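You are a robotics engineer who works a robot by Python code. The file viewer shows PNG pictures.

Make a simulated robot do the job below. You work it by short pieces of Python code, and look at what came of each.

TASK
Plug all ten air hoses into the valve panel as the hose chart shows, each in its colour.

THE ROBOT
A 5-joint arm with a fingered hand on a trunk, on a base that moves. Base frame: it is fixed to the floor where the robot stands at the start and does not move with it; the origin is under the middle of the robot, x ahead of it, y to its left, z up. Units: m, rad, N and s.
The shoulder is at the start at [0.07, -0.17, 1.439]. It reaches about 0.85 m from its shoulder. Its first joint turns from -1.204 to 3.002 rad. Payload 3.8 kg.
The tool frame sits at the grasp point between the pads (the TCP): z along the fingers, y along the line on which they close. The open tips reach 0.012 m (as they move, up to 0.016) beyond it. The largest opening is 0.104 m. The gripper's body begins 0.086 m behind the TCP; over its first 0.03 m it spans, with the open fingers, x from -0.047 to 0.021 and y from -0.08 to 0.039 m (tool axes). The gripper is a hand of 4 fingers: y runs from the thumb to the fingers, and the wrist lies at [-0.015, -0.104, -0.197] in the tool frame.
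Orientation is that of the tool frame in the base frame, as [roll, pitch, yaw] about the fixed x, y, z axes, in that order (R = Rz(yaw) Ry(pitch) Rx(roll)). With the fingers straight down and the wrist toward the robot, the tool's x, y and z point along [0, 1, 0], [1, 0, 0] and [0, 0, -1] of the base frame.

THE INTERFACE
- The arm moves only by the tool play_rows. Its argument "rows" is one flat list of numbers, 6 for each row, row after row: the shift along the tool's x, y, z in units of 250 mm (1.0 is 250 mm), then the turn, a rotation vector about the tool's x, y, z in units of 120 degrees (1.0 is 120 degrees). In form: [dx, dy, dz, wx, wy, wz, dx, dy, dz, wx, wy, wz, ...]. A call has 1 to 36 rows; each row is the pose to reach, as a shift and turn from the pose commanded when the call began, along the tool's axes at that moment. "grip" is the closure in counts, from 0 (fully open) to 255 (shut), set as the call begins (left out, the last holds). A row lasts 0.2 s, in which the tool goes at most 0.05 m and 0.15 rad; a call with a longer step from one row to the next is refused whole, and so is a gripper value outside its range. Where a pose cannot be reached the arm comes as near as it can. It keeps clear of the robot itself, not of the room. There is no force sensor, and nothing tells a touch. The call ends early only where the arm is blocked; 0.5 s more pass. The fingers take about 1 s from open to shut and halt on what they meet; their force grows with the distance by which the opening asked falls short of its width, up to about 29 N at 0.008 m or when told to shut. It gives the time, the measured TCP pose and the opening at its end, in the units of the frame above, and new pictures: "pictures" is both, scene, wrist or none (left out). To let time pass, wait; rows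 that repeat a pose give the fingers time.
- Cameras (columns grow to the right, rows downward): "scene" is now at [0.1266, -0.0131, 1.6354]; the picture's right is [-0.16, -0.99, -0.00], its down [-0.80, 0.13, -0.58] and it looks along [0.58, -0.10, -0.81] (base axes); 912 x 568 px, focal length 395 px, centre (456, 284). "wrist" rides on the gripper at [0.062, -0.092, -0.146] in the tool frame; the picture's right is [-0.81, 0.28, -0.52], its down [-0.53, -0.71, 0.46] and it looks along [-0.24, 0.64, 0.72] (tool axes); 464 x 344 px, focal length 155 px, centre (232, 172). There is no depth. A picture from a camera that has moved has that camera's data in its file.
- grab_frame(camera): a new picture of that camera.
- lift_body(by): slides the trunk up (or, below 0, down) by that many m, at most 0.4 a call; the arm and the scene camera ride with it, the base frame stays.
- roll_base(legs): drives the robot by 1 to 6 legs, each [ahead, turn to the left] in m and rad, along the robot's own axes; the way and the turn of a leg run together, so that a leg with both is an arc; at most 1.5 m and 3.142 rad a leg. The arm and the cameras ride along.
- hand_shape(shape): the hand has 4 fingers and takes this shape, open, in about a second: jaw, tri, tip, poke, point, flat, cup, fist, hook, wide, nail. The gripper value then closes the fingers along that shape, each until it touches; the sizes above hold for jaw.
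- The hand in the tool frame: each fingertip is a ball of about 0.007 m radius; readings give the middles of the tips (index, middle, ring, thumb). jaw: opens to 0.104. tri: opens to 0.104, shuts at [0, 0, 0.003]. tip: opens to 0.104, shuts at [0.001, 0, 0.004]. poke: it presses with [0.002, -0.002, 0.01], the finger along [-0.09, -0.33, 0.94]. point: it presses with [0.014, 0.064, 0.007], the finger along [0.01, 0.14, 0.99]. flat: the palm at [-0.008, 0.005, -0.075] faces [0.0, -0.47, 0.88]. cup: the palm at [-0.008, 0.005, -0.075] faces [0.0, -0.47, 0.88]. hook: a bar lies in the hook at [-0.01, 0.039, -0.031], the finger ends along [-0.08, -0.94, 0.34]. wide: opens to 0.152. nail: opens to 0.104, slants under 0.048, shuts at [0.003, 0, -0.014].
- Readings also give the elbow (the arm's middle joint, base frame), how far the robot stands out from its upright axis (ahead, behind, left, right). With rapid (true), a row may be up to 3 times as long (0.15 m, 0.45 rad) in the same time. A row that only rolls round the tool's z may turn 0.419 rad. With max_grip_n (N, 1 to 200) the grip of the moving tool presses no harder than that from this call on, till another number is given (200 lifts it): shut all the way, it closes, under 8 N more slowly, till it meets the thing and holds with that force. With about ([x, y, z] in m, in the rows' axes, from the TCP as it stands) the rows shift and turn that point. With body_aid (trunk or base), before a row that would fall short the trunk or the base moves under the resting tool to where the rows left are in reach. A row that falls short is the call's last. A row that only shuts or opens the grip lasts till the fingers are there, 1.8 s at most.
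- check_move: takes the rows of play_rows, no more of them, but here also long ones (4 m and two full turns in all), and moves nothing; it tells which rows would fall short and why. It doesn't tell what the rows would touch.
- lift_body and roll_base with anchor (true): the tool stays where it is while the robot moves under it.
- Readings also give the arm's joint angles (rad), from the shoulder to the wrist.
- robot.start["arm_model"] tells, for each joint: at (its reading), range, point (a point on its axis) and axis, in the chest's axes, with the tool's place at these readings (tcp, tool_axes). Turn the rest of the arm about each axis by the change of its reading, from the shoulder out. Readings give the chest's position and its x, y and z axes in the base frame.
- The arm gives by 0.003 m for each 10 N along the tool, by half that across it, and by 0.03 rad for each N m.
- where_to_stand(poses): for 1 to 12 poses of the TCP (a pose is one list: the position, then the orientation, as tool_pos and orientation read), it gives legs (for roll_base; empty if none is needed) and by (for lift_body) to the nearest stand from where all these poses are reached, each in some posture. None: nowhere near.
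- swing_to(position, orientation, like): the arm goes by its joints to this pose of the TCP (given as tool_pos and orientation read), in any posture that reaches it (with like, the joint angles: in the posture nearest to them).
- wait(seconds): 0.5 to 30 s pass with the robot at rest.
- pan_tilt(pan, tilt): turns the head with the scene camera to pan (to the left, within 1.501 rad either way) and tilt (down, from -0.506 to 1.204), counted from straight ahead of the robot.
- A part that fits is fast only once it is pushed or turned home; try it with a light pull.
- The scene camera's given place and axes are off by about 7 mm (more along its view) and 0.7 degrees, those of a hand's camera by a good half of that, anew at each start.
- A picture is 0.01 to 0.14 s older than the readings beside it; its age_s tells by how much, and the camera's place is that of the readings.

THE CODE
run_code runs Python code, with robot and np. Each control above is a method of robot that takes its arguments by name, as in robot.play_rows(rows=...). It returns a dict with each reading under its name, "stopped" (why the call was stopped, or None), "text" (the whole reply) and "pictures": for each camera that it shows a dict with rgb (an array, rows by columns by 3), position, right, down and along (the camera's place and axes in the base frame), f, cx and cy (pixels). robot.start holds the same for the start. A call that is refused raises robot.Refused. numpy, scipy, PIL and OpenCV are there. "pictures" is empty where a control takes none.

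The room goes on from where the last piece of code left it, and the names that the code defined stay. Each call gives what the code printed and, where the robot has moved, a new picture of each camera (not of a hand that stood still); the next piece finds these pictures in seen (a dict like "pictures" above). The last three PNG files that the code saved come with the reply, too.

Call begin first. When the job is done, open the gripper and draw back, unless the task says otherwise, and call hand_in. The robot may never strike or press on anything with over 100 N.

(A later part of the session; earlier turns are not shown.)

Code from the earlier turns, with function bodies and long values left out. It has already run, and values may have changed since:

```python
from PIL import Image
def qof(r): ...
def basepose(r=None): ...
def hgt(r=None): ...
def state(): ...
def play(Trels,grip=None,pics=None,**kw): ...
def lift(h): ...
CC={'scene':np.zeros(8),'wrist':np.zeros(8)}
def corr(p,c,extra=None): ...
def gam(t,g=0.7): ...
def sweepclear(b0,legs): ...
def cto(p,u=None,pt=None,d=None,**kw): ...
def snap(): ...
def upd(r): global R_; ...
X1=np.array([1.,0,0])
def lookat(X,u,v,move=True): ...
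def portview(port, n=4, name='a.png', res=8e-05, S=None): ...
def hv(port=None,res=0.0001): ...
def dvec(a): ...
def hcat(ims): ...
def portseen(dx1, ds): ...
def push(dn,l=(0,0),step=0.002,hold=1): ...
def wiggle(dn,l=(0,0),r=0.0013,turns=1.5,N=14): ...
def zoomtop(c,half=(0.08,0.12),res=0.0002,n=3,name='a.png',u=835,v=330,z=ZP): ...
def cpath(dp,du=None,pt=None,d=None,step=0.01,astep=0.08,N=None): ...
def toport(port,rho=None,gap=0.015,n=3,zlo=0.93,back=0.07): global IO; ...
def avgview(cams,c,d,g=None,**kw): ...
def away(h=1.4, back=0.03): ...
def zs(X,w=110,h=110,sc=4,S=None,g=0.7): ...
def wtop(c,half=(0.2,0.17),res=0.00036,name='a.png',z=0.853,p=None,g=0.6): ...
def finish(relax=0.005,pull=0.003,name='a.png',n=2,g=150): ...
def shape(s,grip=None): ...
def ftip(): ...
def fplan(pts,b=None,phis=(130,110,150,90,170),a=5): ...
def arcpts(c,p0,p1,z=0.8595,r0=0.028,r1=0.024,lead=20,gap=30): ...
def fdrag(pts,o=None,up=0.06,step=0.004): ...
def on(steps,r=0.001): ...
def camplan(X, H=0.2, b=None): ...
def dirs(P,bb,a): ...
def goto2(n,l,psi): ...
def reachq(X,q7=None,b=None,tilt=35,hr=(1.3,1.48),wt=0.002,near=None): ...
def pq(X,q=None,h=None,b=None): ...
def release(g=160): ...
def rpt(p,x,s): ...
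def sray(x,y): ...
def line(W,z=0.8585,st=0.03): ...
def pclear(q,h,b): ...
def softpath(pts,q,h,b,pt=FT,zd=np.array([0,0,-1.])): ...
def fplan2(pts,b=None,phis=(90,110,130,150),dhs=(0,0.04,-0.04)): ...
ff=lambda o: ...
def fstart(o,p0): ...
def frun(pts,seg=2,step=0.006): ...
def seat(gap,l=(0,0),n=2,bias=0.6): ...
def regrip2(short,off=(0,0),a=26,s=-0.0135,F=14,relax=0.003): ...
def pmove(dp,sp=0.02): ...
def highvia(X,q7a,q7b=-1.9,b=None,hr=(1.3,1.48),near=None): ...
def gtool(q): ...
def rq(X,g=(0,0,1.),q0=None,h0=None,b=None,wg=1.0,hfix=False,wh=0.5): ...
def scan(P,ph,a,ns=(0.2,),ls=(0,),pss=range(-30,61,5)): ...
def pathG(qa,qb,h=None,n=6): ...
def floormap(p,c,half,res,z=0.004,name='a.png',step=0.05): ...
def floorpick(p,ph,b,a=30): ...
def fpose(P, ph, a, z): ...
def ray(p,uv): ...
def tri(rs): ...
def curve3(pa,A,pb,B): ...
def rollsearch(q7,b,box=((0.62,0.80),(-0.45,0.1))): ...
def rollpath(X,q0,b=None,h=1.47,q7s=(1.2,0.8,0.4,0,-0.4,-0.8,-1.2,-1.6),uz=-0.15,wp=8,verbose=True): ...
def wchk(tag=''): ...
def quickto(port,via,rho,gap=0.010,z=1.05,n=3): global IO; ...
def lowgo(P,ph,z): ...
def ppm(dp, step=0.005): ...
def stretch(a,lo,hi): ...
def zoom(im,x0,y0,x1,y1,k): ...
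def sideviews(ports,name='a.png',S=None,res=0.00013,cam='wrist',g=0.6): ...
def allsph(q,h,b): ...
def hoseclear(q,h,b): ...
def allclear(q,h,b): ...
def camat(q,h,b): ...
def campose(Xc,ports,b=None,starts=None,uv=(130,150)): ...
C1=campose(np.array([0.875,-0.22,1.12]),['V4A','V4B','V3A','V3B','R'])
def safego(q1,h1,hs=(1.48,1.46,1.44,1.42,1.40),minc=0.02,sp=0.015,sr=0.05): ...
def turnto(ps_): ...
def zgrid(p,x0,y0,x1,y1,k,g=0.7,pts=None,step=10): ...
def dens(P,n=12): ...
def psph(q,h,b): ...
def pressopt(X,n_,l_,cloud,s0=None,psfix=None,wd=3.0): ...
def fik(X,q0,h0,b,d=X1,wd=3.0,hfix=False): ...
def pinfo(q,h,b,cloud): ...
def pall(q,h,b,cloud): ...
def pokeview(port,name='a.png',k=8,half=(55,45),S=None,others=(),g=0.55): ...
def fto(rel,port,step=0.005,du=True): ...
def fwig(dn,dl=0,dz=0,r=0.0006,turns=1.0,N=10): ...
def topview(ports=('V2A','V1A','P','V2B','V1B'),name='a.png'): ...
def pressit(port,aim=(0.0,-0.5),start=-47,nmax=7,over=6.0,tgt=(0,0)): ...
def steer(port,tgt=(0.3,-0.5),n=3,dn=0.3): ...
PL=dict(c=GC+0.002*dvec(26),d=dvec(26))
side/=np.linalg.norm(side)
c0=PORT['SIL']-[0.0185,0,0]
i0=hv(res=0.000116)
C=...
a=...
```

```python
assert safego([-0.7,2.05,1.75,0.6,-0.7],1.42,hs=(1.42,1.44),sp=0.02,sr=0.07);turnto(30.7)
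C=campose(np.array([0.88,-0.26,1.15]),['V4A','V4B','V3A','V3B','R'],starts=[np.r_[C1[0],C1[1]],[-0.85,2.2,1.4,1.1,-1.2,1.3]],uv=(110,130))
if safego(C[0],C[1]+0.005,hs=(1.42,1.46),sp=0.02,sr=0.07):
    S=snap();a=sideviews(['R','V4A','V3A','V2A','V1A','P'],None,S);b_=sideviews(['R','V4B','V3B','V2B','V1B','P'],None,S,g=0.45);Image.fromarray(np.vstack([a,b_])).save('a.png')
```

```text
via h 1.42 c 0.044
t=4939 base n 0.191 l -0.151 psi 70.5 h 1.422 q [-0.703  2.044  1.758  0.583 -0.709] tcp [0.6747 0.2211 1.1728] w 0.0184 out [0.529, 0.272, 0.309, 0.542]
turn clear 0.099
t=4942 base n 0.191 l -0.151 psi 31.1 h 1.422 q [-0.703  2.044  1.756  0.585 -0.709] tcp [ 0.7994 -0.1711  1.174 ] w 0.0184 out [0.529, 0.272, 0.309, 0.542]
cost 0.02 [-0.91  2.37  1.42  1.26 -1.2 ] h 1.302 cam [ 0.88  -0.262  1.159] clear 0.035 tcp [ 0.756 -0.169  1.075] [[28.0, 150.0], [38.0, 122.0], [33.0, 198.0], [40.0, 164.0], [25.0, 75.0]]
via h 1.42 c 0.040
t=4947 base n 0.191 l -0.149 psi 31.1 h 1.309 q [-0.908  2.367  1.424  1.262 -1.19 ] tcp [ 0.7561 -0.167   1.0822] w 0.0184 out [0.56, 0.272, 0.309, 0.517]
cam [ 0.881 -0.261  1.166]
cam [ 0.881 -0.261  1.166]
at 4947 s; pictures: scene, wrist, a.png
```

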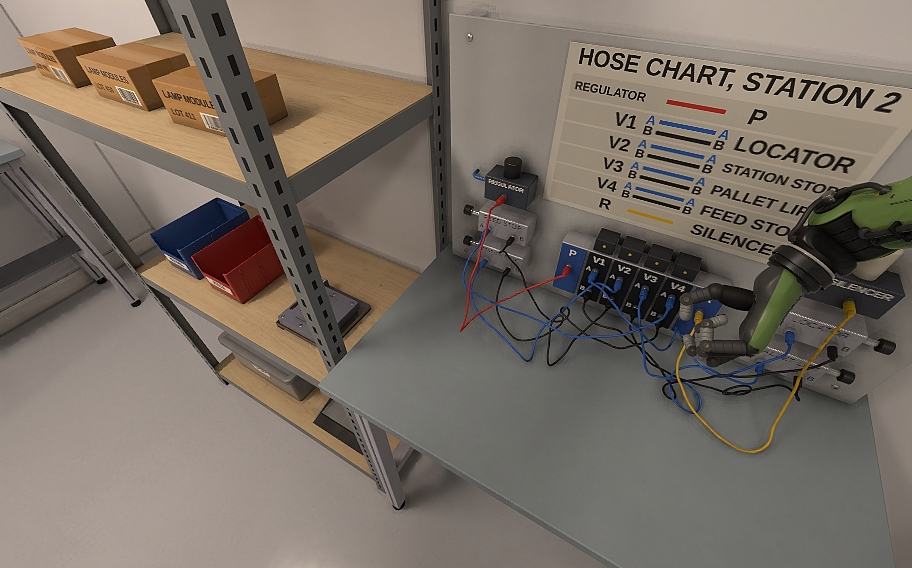

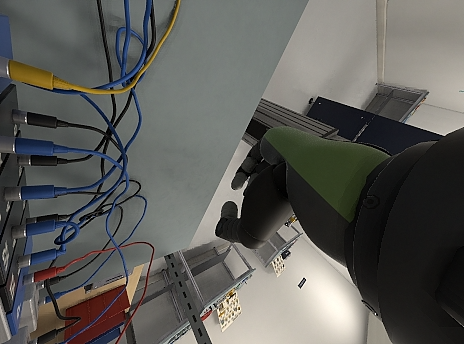

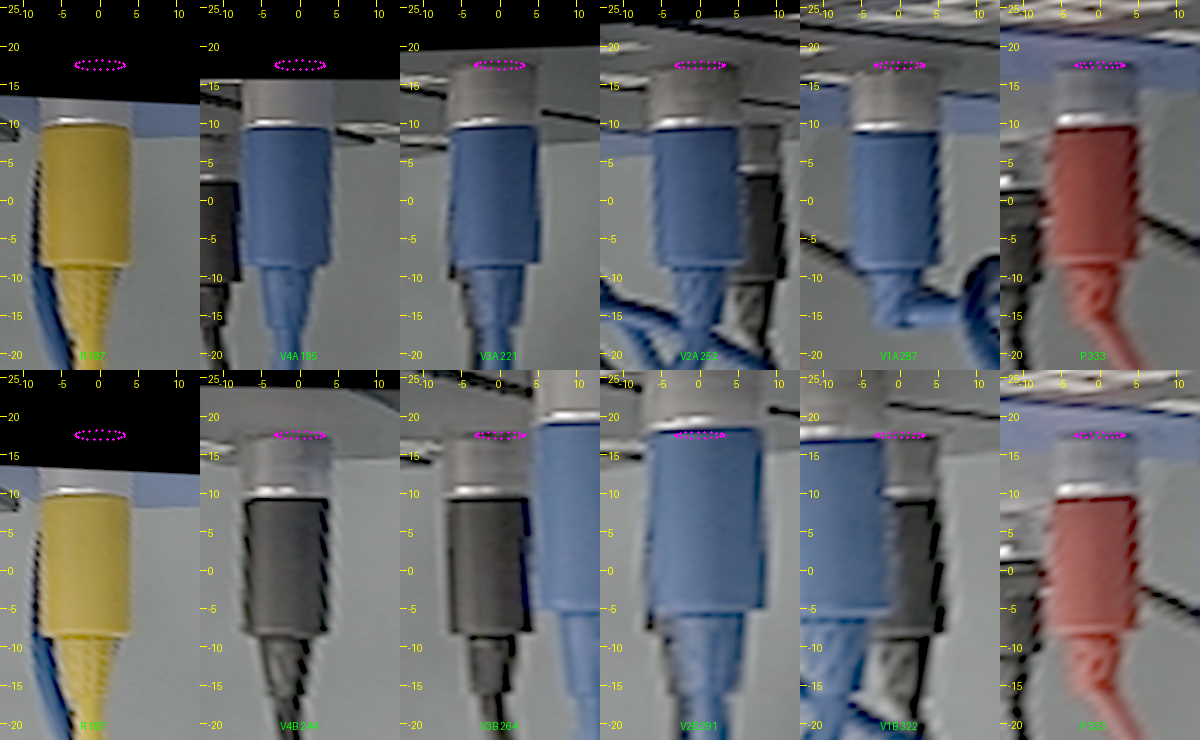

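```python
assert safego([-0.8,1.7,2.1,0.0,-0.5],1.42,hs=(1.44,1.48),sp=0.02,sr=0.07)
turnto(15);play([np.eye(4)]*2,grip=0);lift(1.36);state();print(allclear(qof(R_),hgt(),basepose()))
lookat([0.86,-0.1,0.97],456,300);S=snap();ps=corr(S['scene'],CC['scene'])
Image.fromarray(gam(zoom(S['scene']['rgb'],270,170,500,390,5),0.75)).save('a.png');Image.fromarray(gam(zoom(S['scene']['rgb'],420,170,670,400,5),0.75)).save('b.png')
```

```text
via h 1.44 c 0.042
t=4954 base n 0.190 l -0.150 psi 31.1 h 1.421 q [-0.803  1.696  2.098  0.003 -0.513] tcp [ 0.7221 -0.1933  1.0764] w 0.0184 out [0.44, 0.272, 0.309, 0.576]
turn clear 0.073
t=4956 base n 0.191 l -0.150 psi 14.5 h 1.421 q [-0.801  1.695  2.098  0.003 -0.511] tcp [ 0.6878 -0.3445  1.0763] w 0.0184 out [0.441, 0.272, 0.309, 0.577]
t=4963 base n 0.190 l -0.150 psi 14.5 h 1.359 q [-0.801  1.695  2.098  0.003 -0.513] tcp [ 0.6882 -0.3444  1.0164] w 0.0977 out [0.459, 0.272, 0.309, 0.577]
0.14278713363247764
at 4964 s; pictures: scene, wrist, a.png, b.png
```

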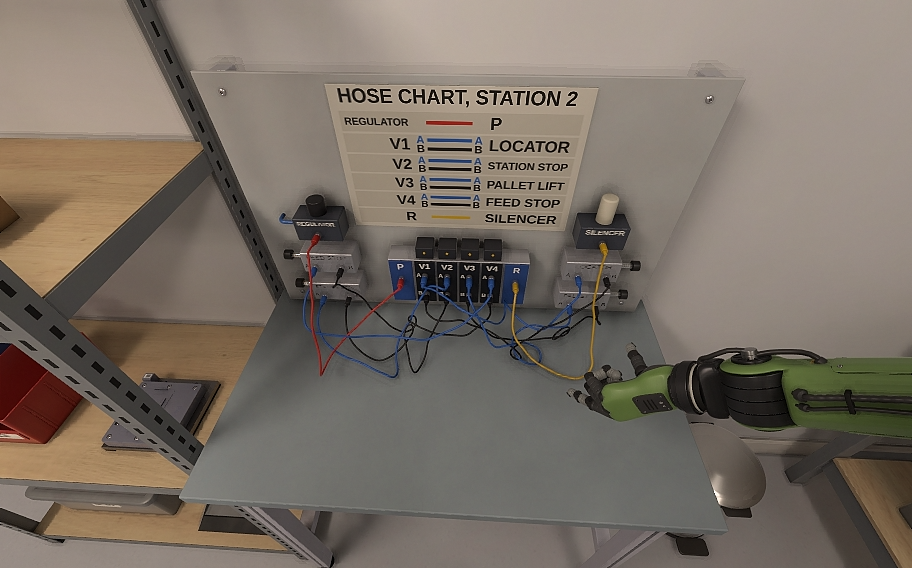

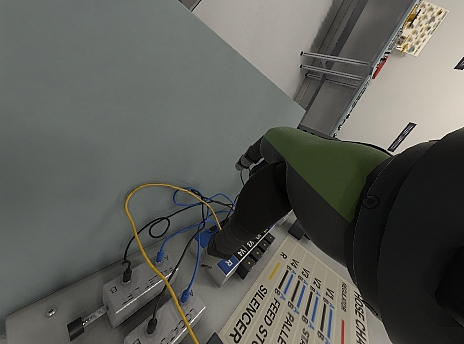

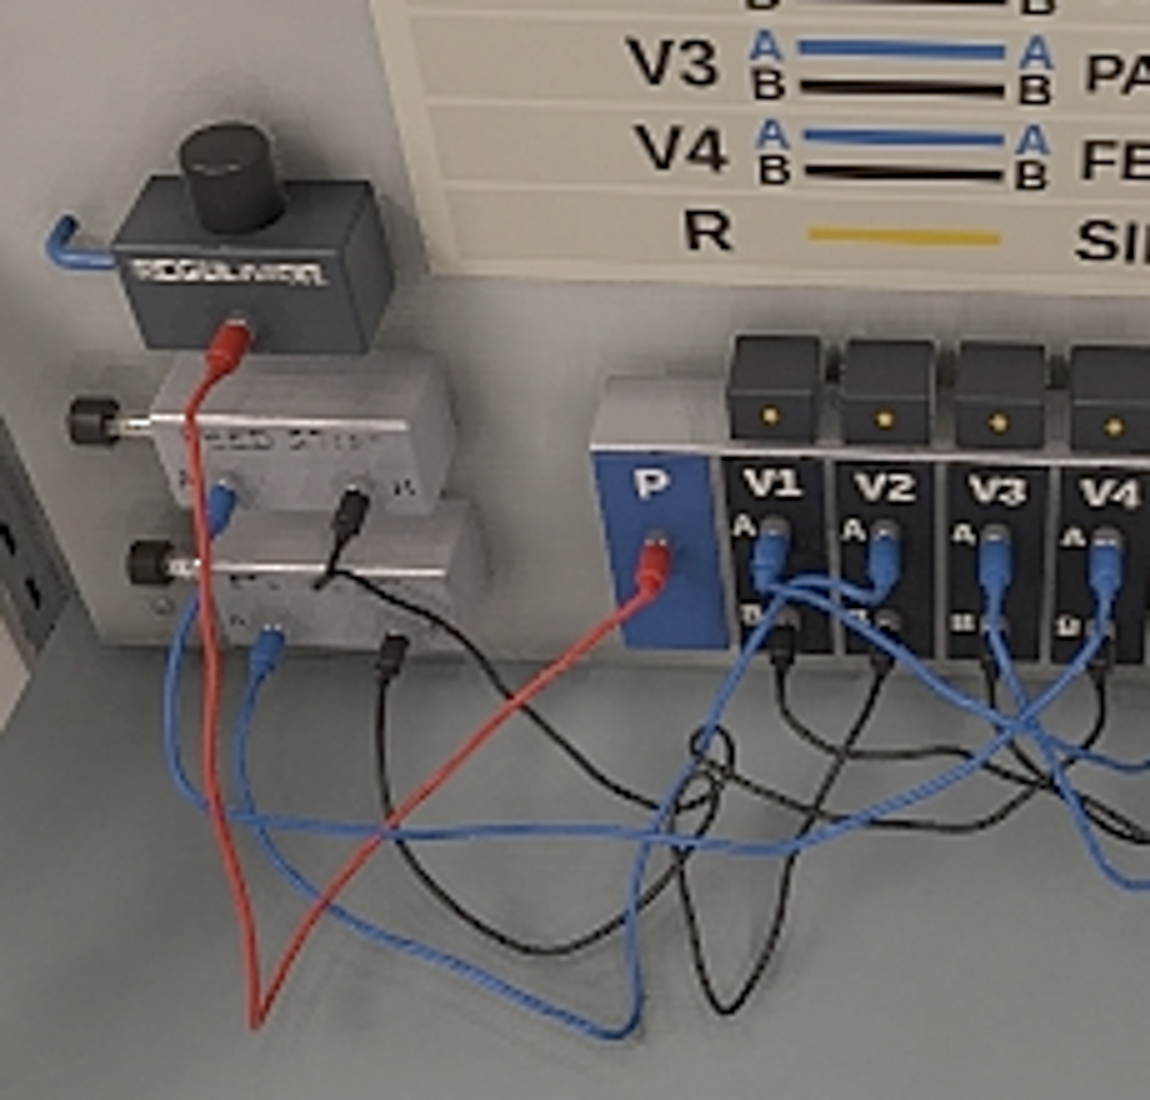

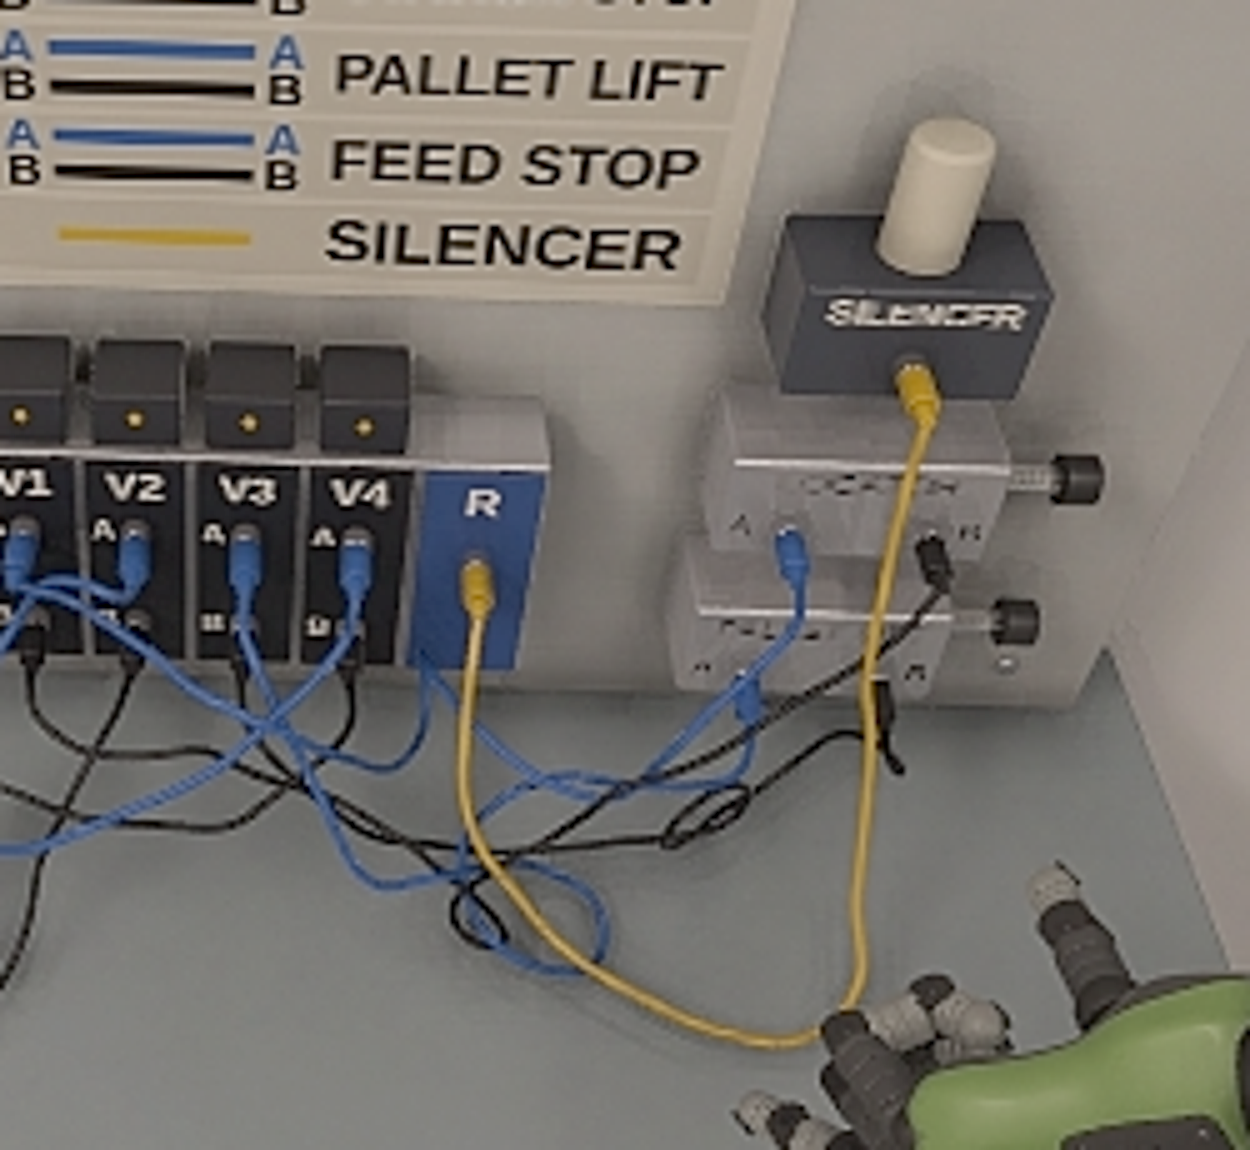

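```python
lift(1.44);b=basepose();c=sweepclear(b,[[-0.15,0]]);print(c)
if c>0.04: upd(robot.roll_base(legs=[[-0.15,0.0]]))
upd(robot.wait(seconds=3));state();lookat([0.86,-0.1,0.97],456,300);print(R_['stopped'],R_['width'])
```

```text
0.19769986178318746
t=4972 base n 0.043 l -0.187 psi 14.4 h 1.440 q [-0.803  1.693  2.096  0.005 -0.513] tcp [ 0.5415 -0.3823  1.0958] w 0.0977 out [0.459, 0.272, 0.309, 0.577]
None 0.0977
at 4973 s; pictures: scene, wrist
```

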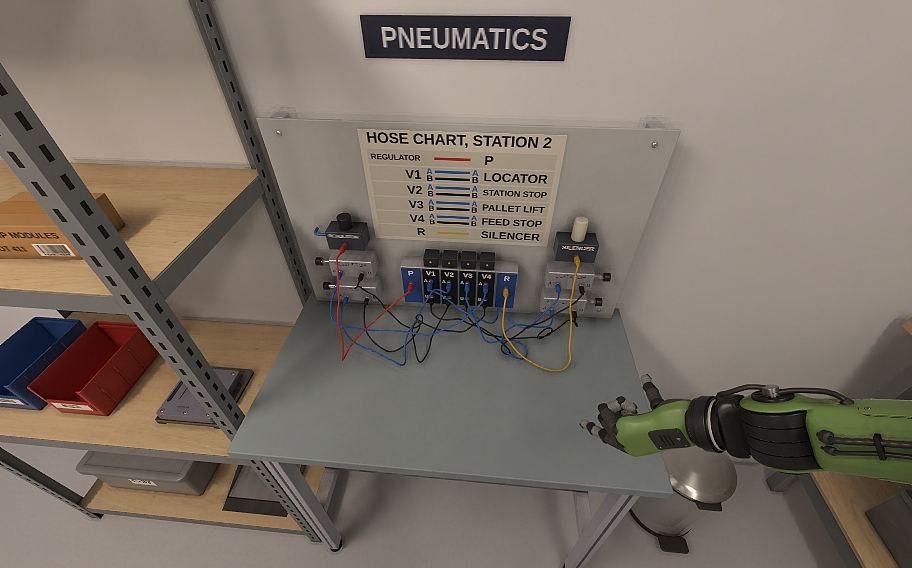

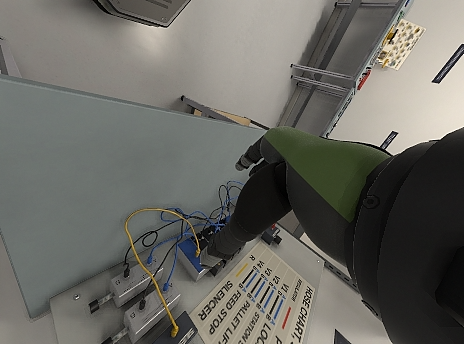

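Request:
hand_in()

```text
Handed in.
```

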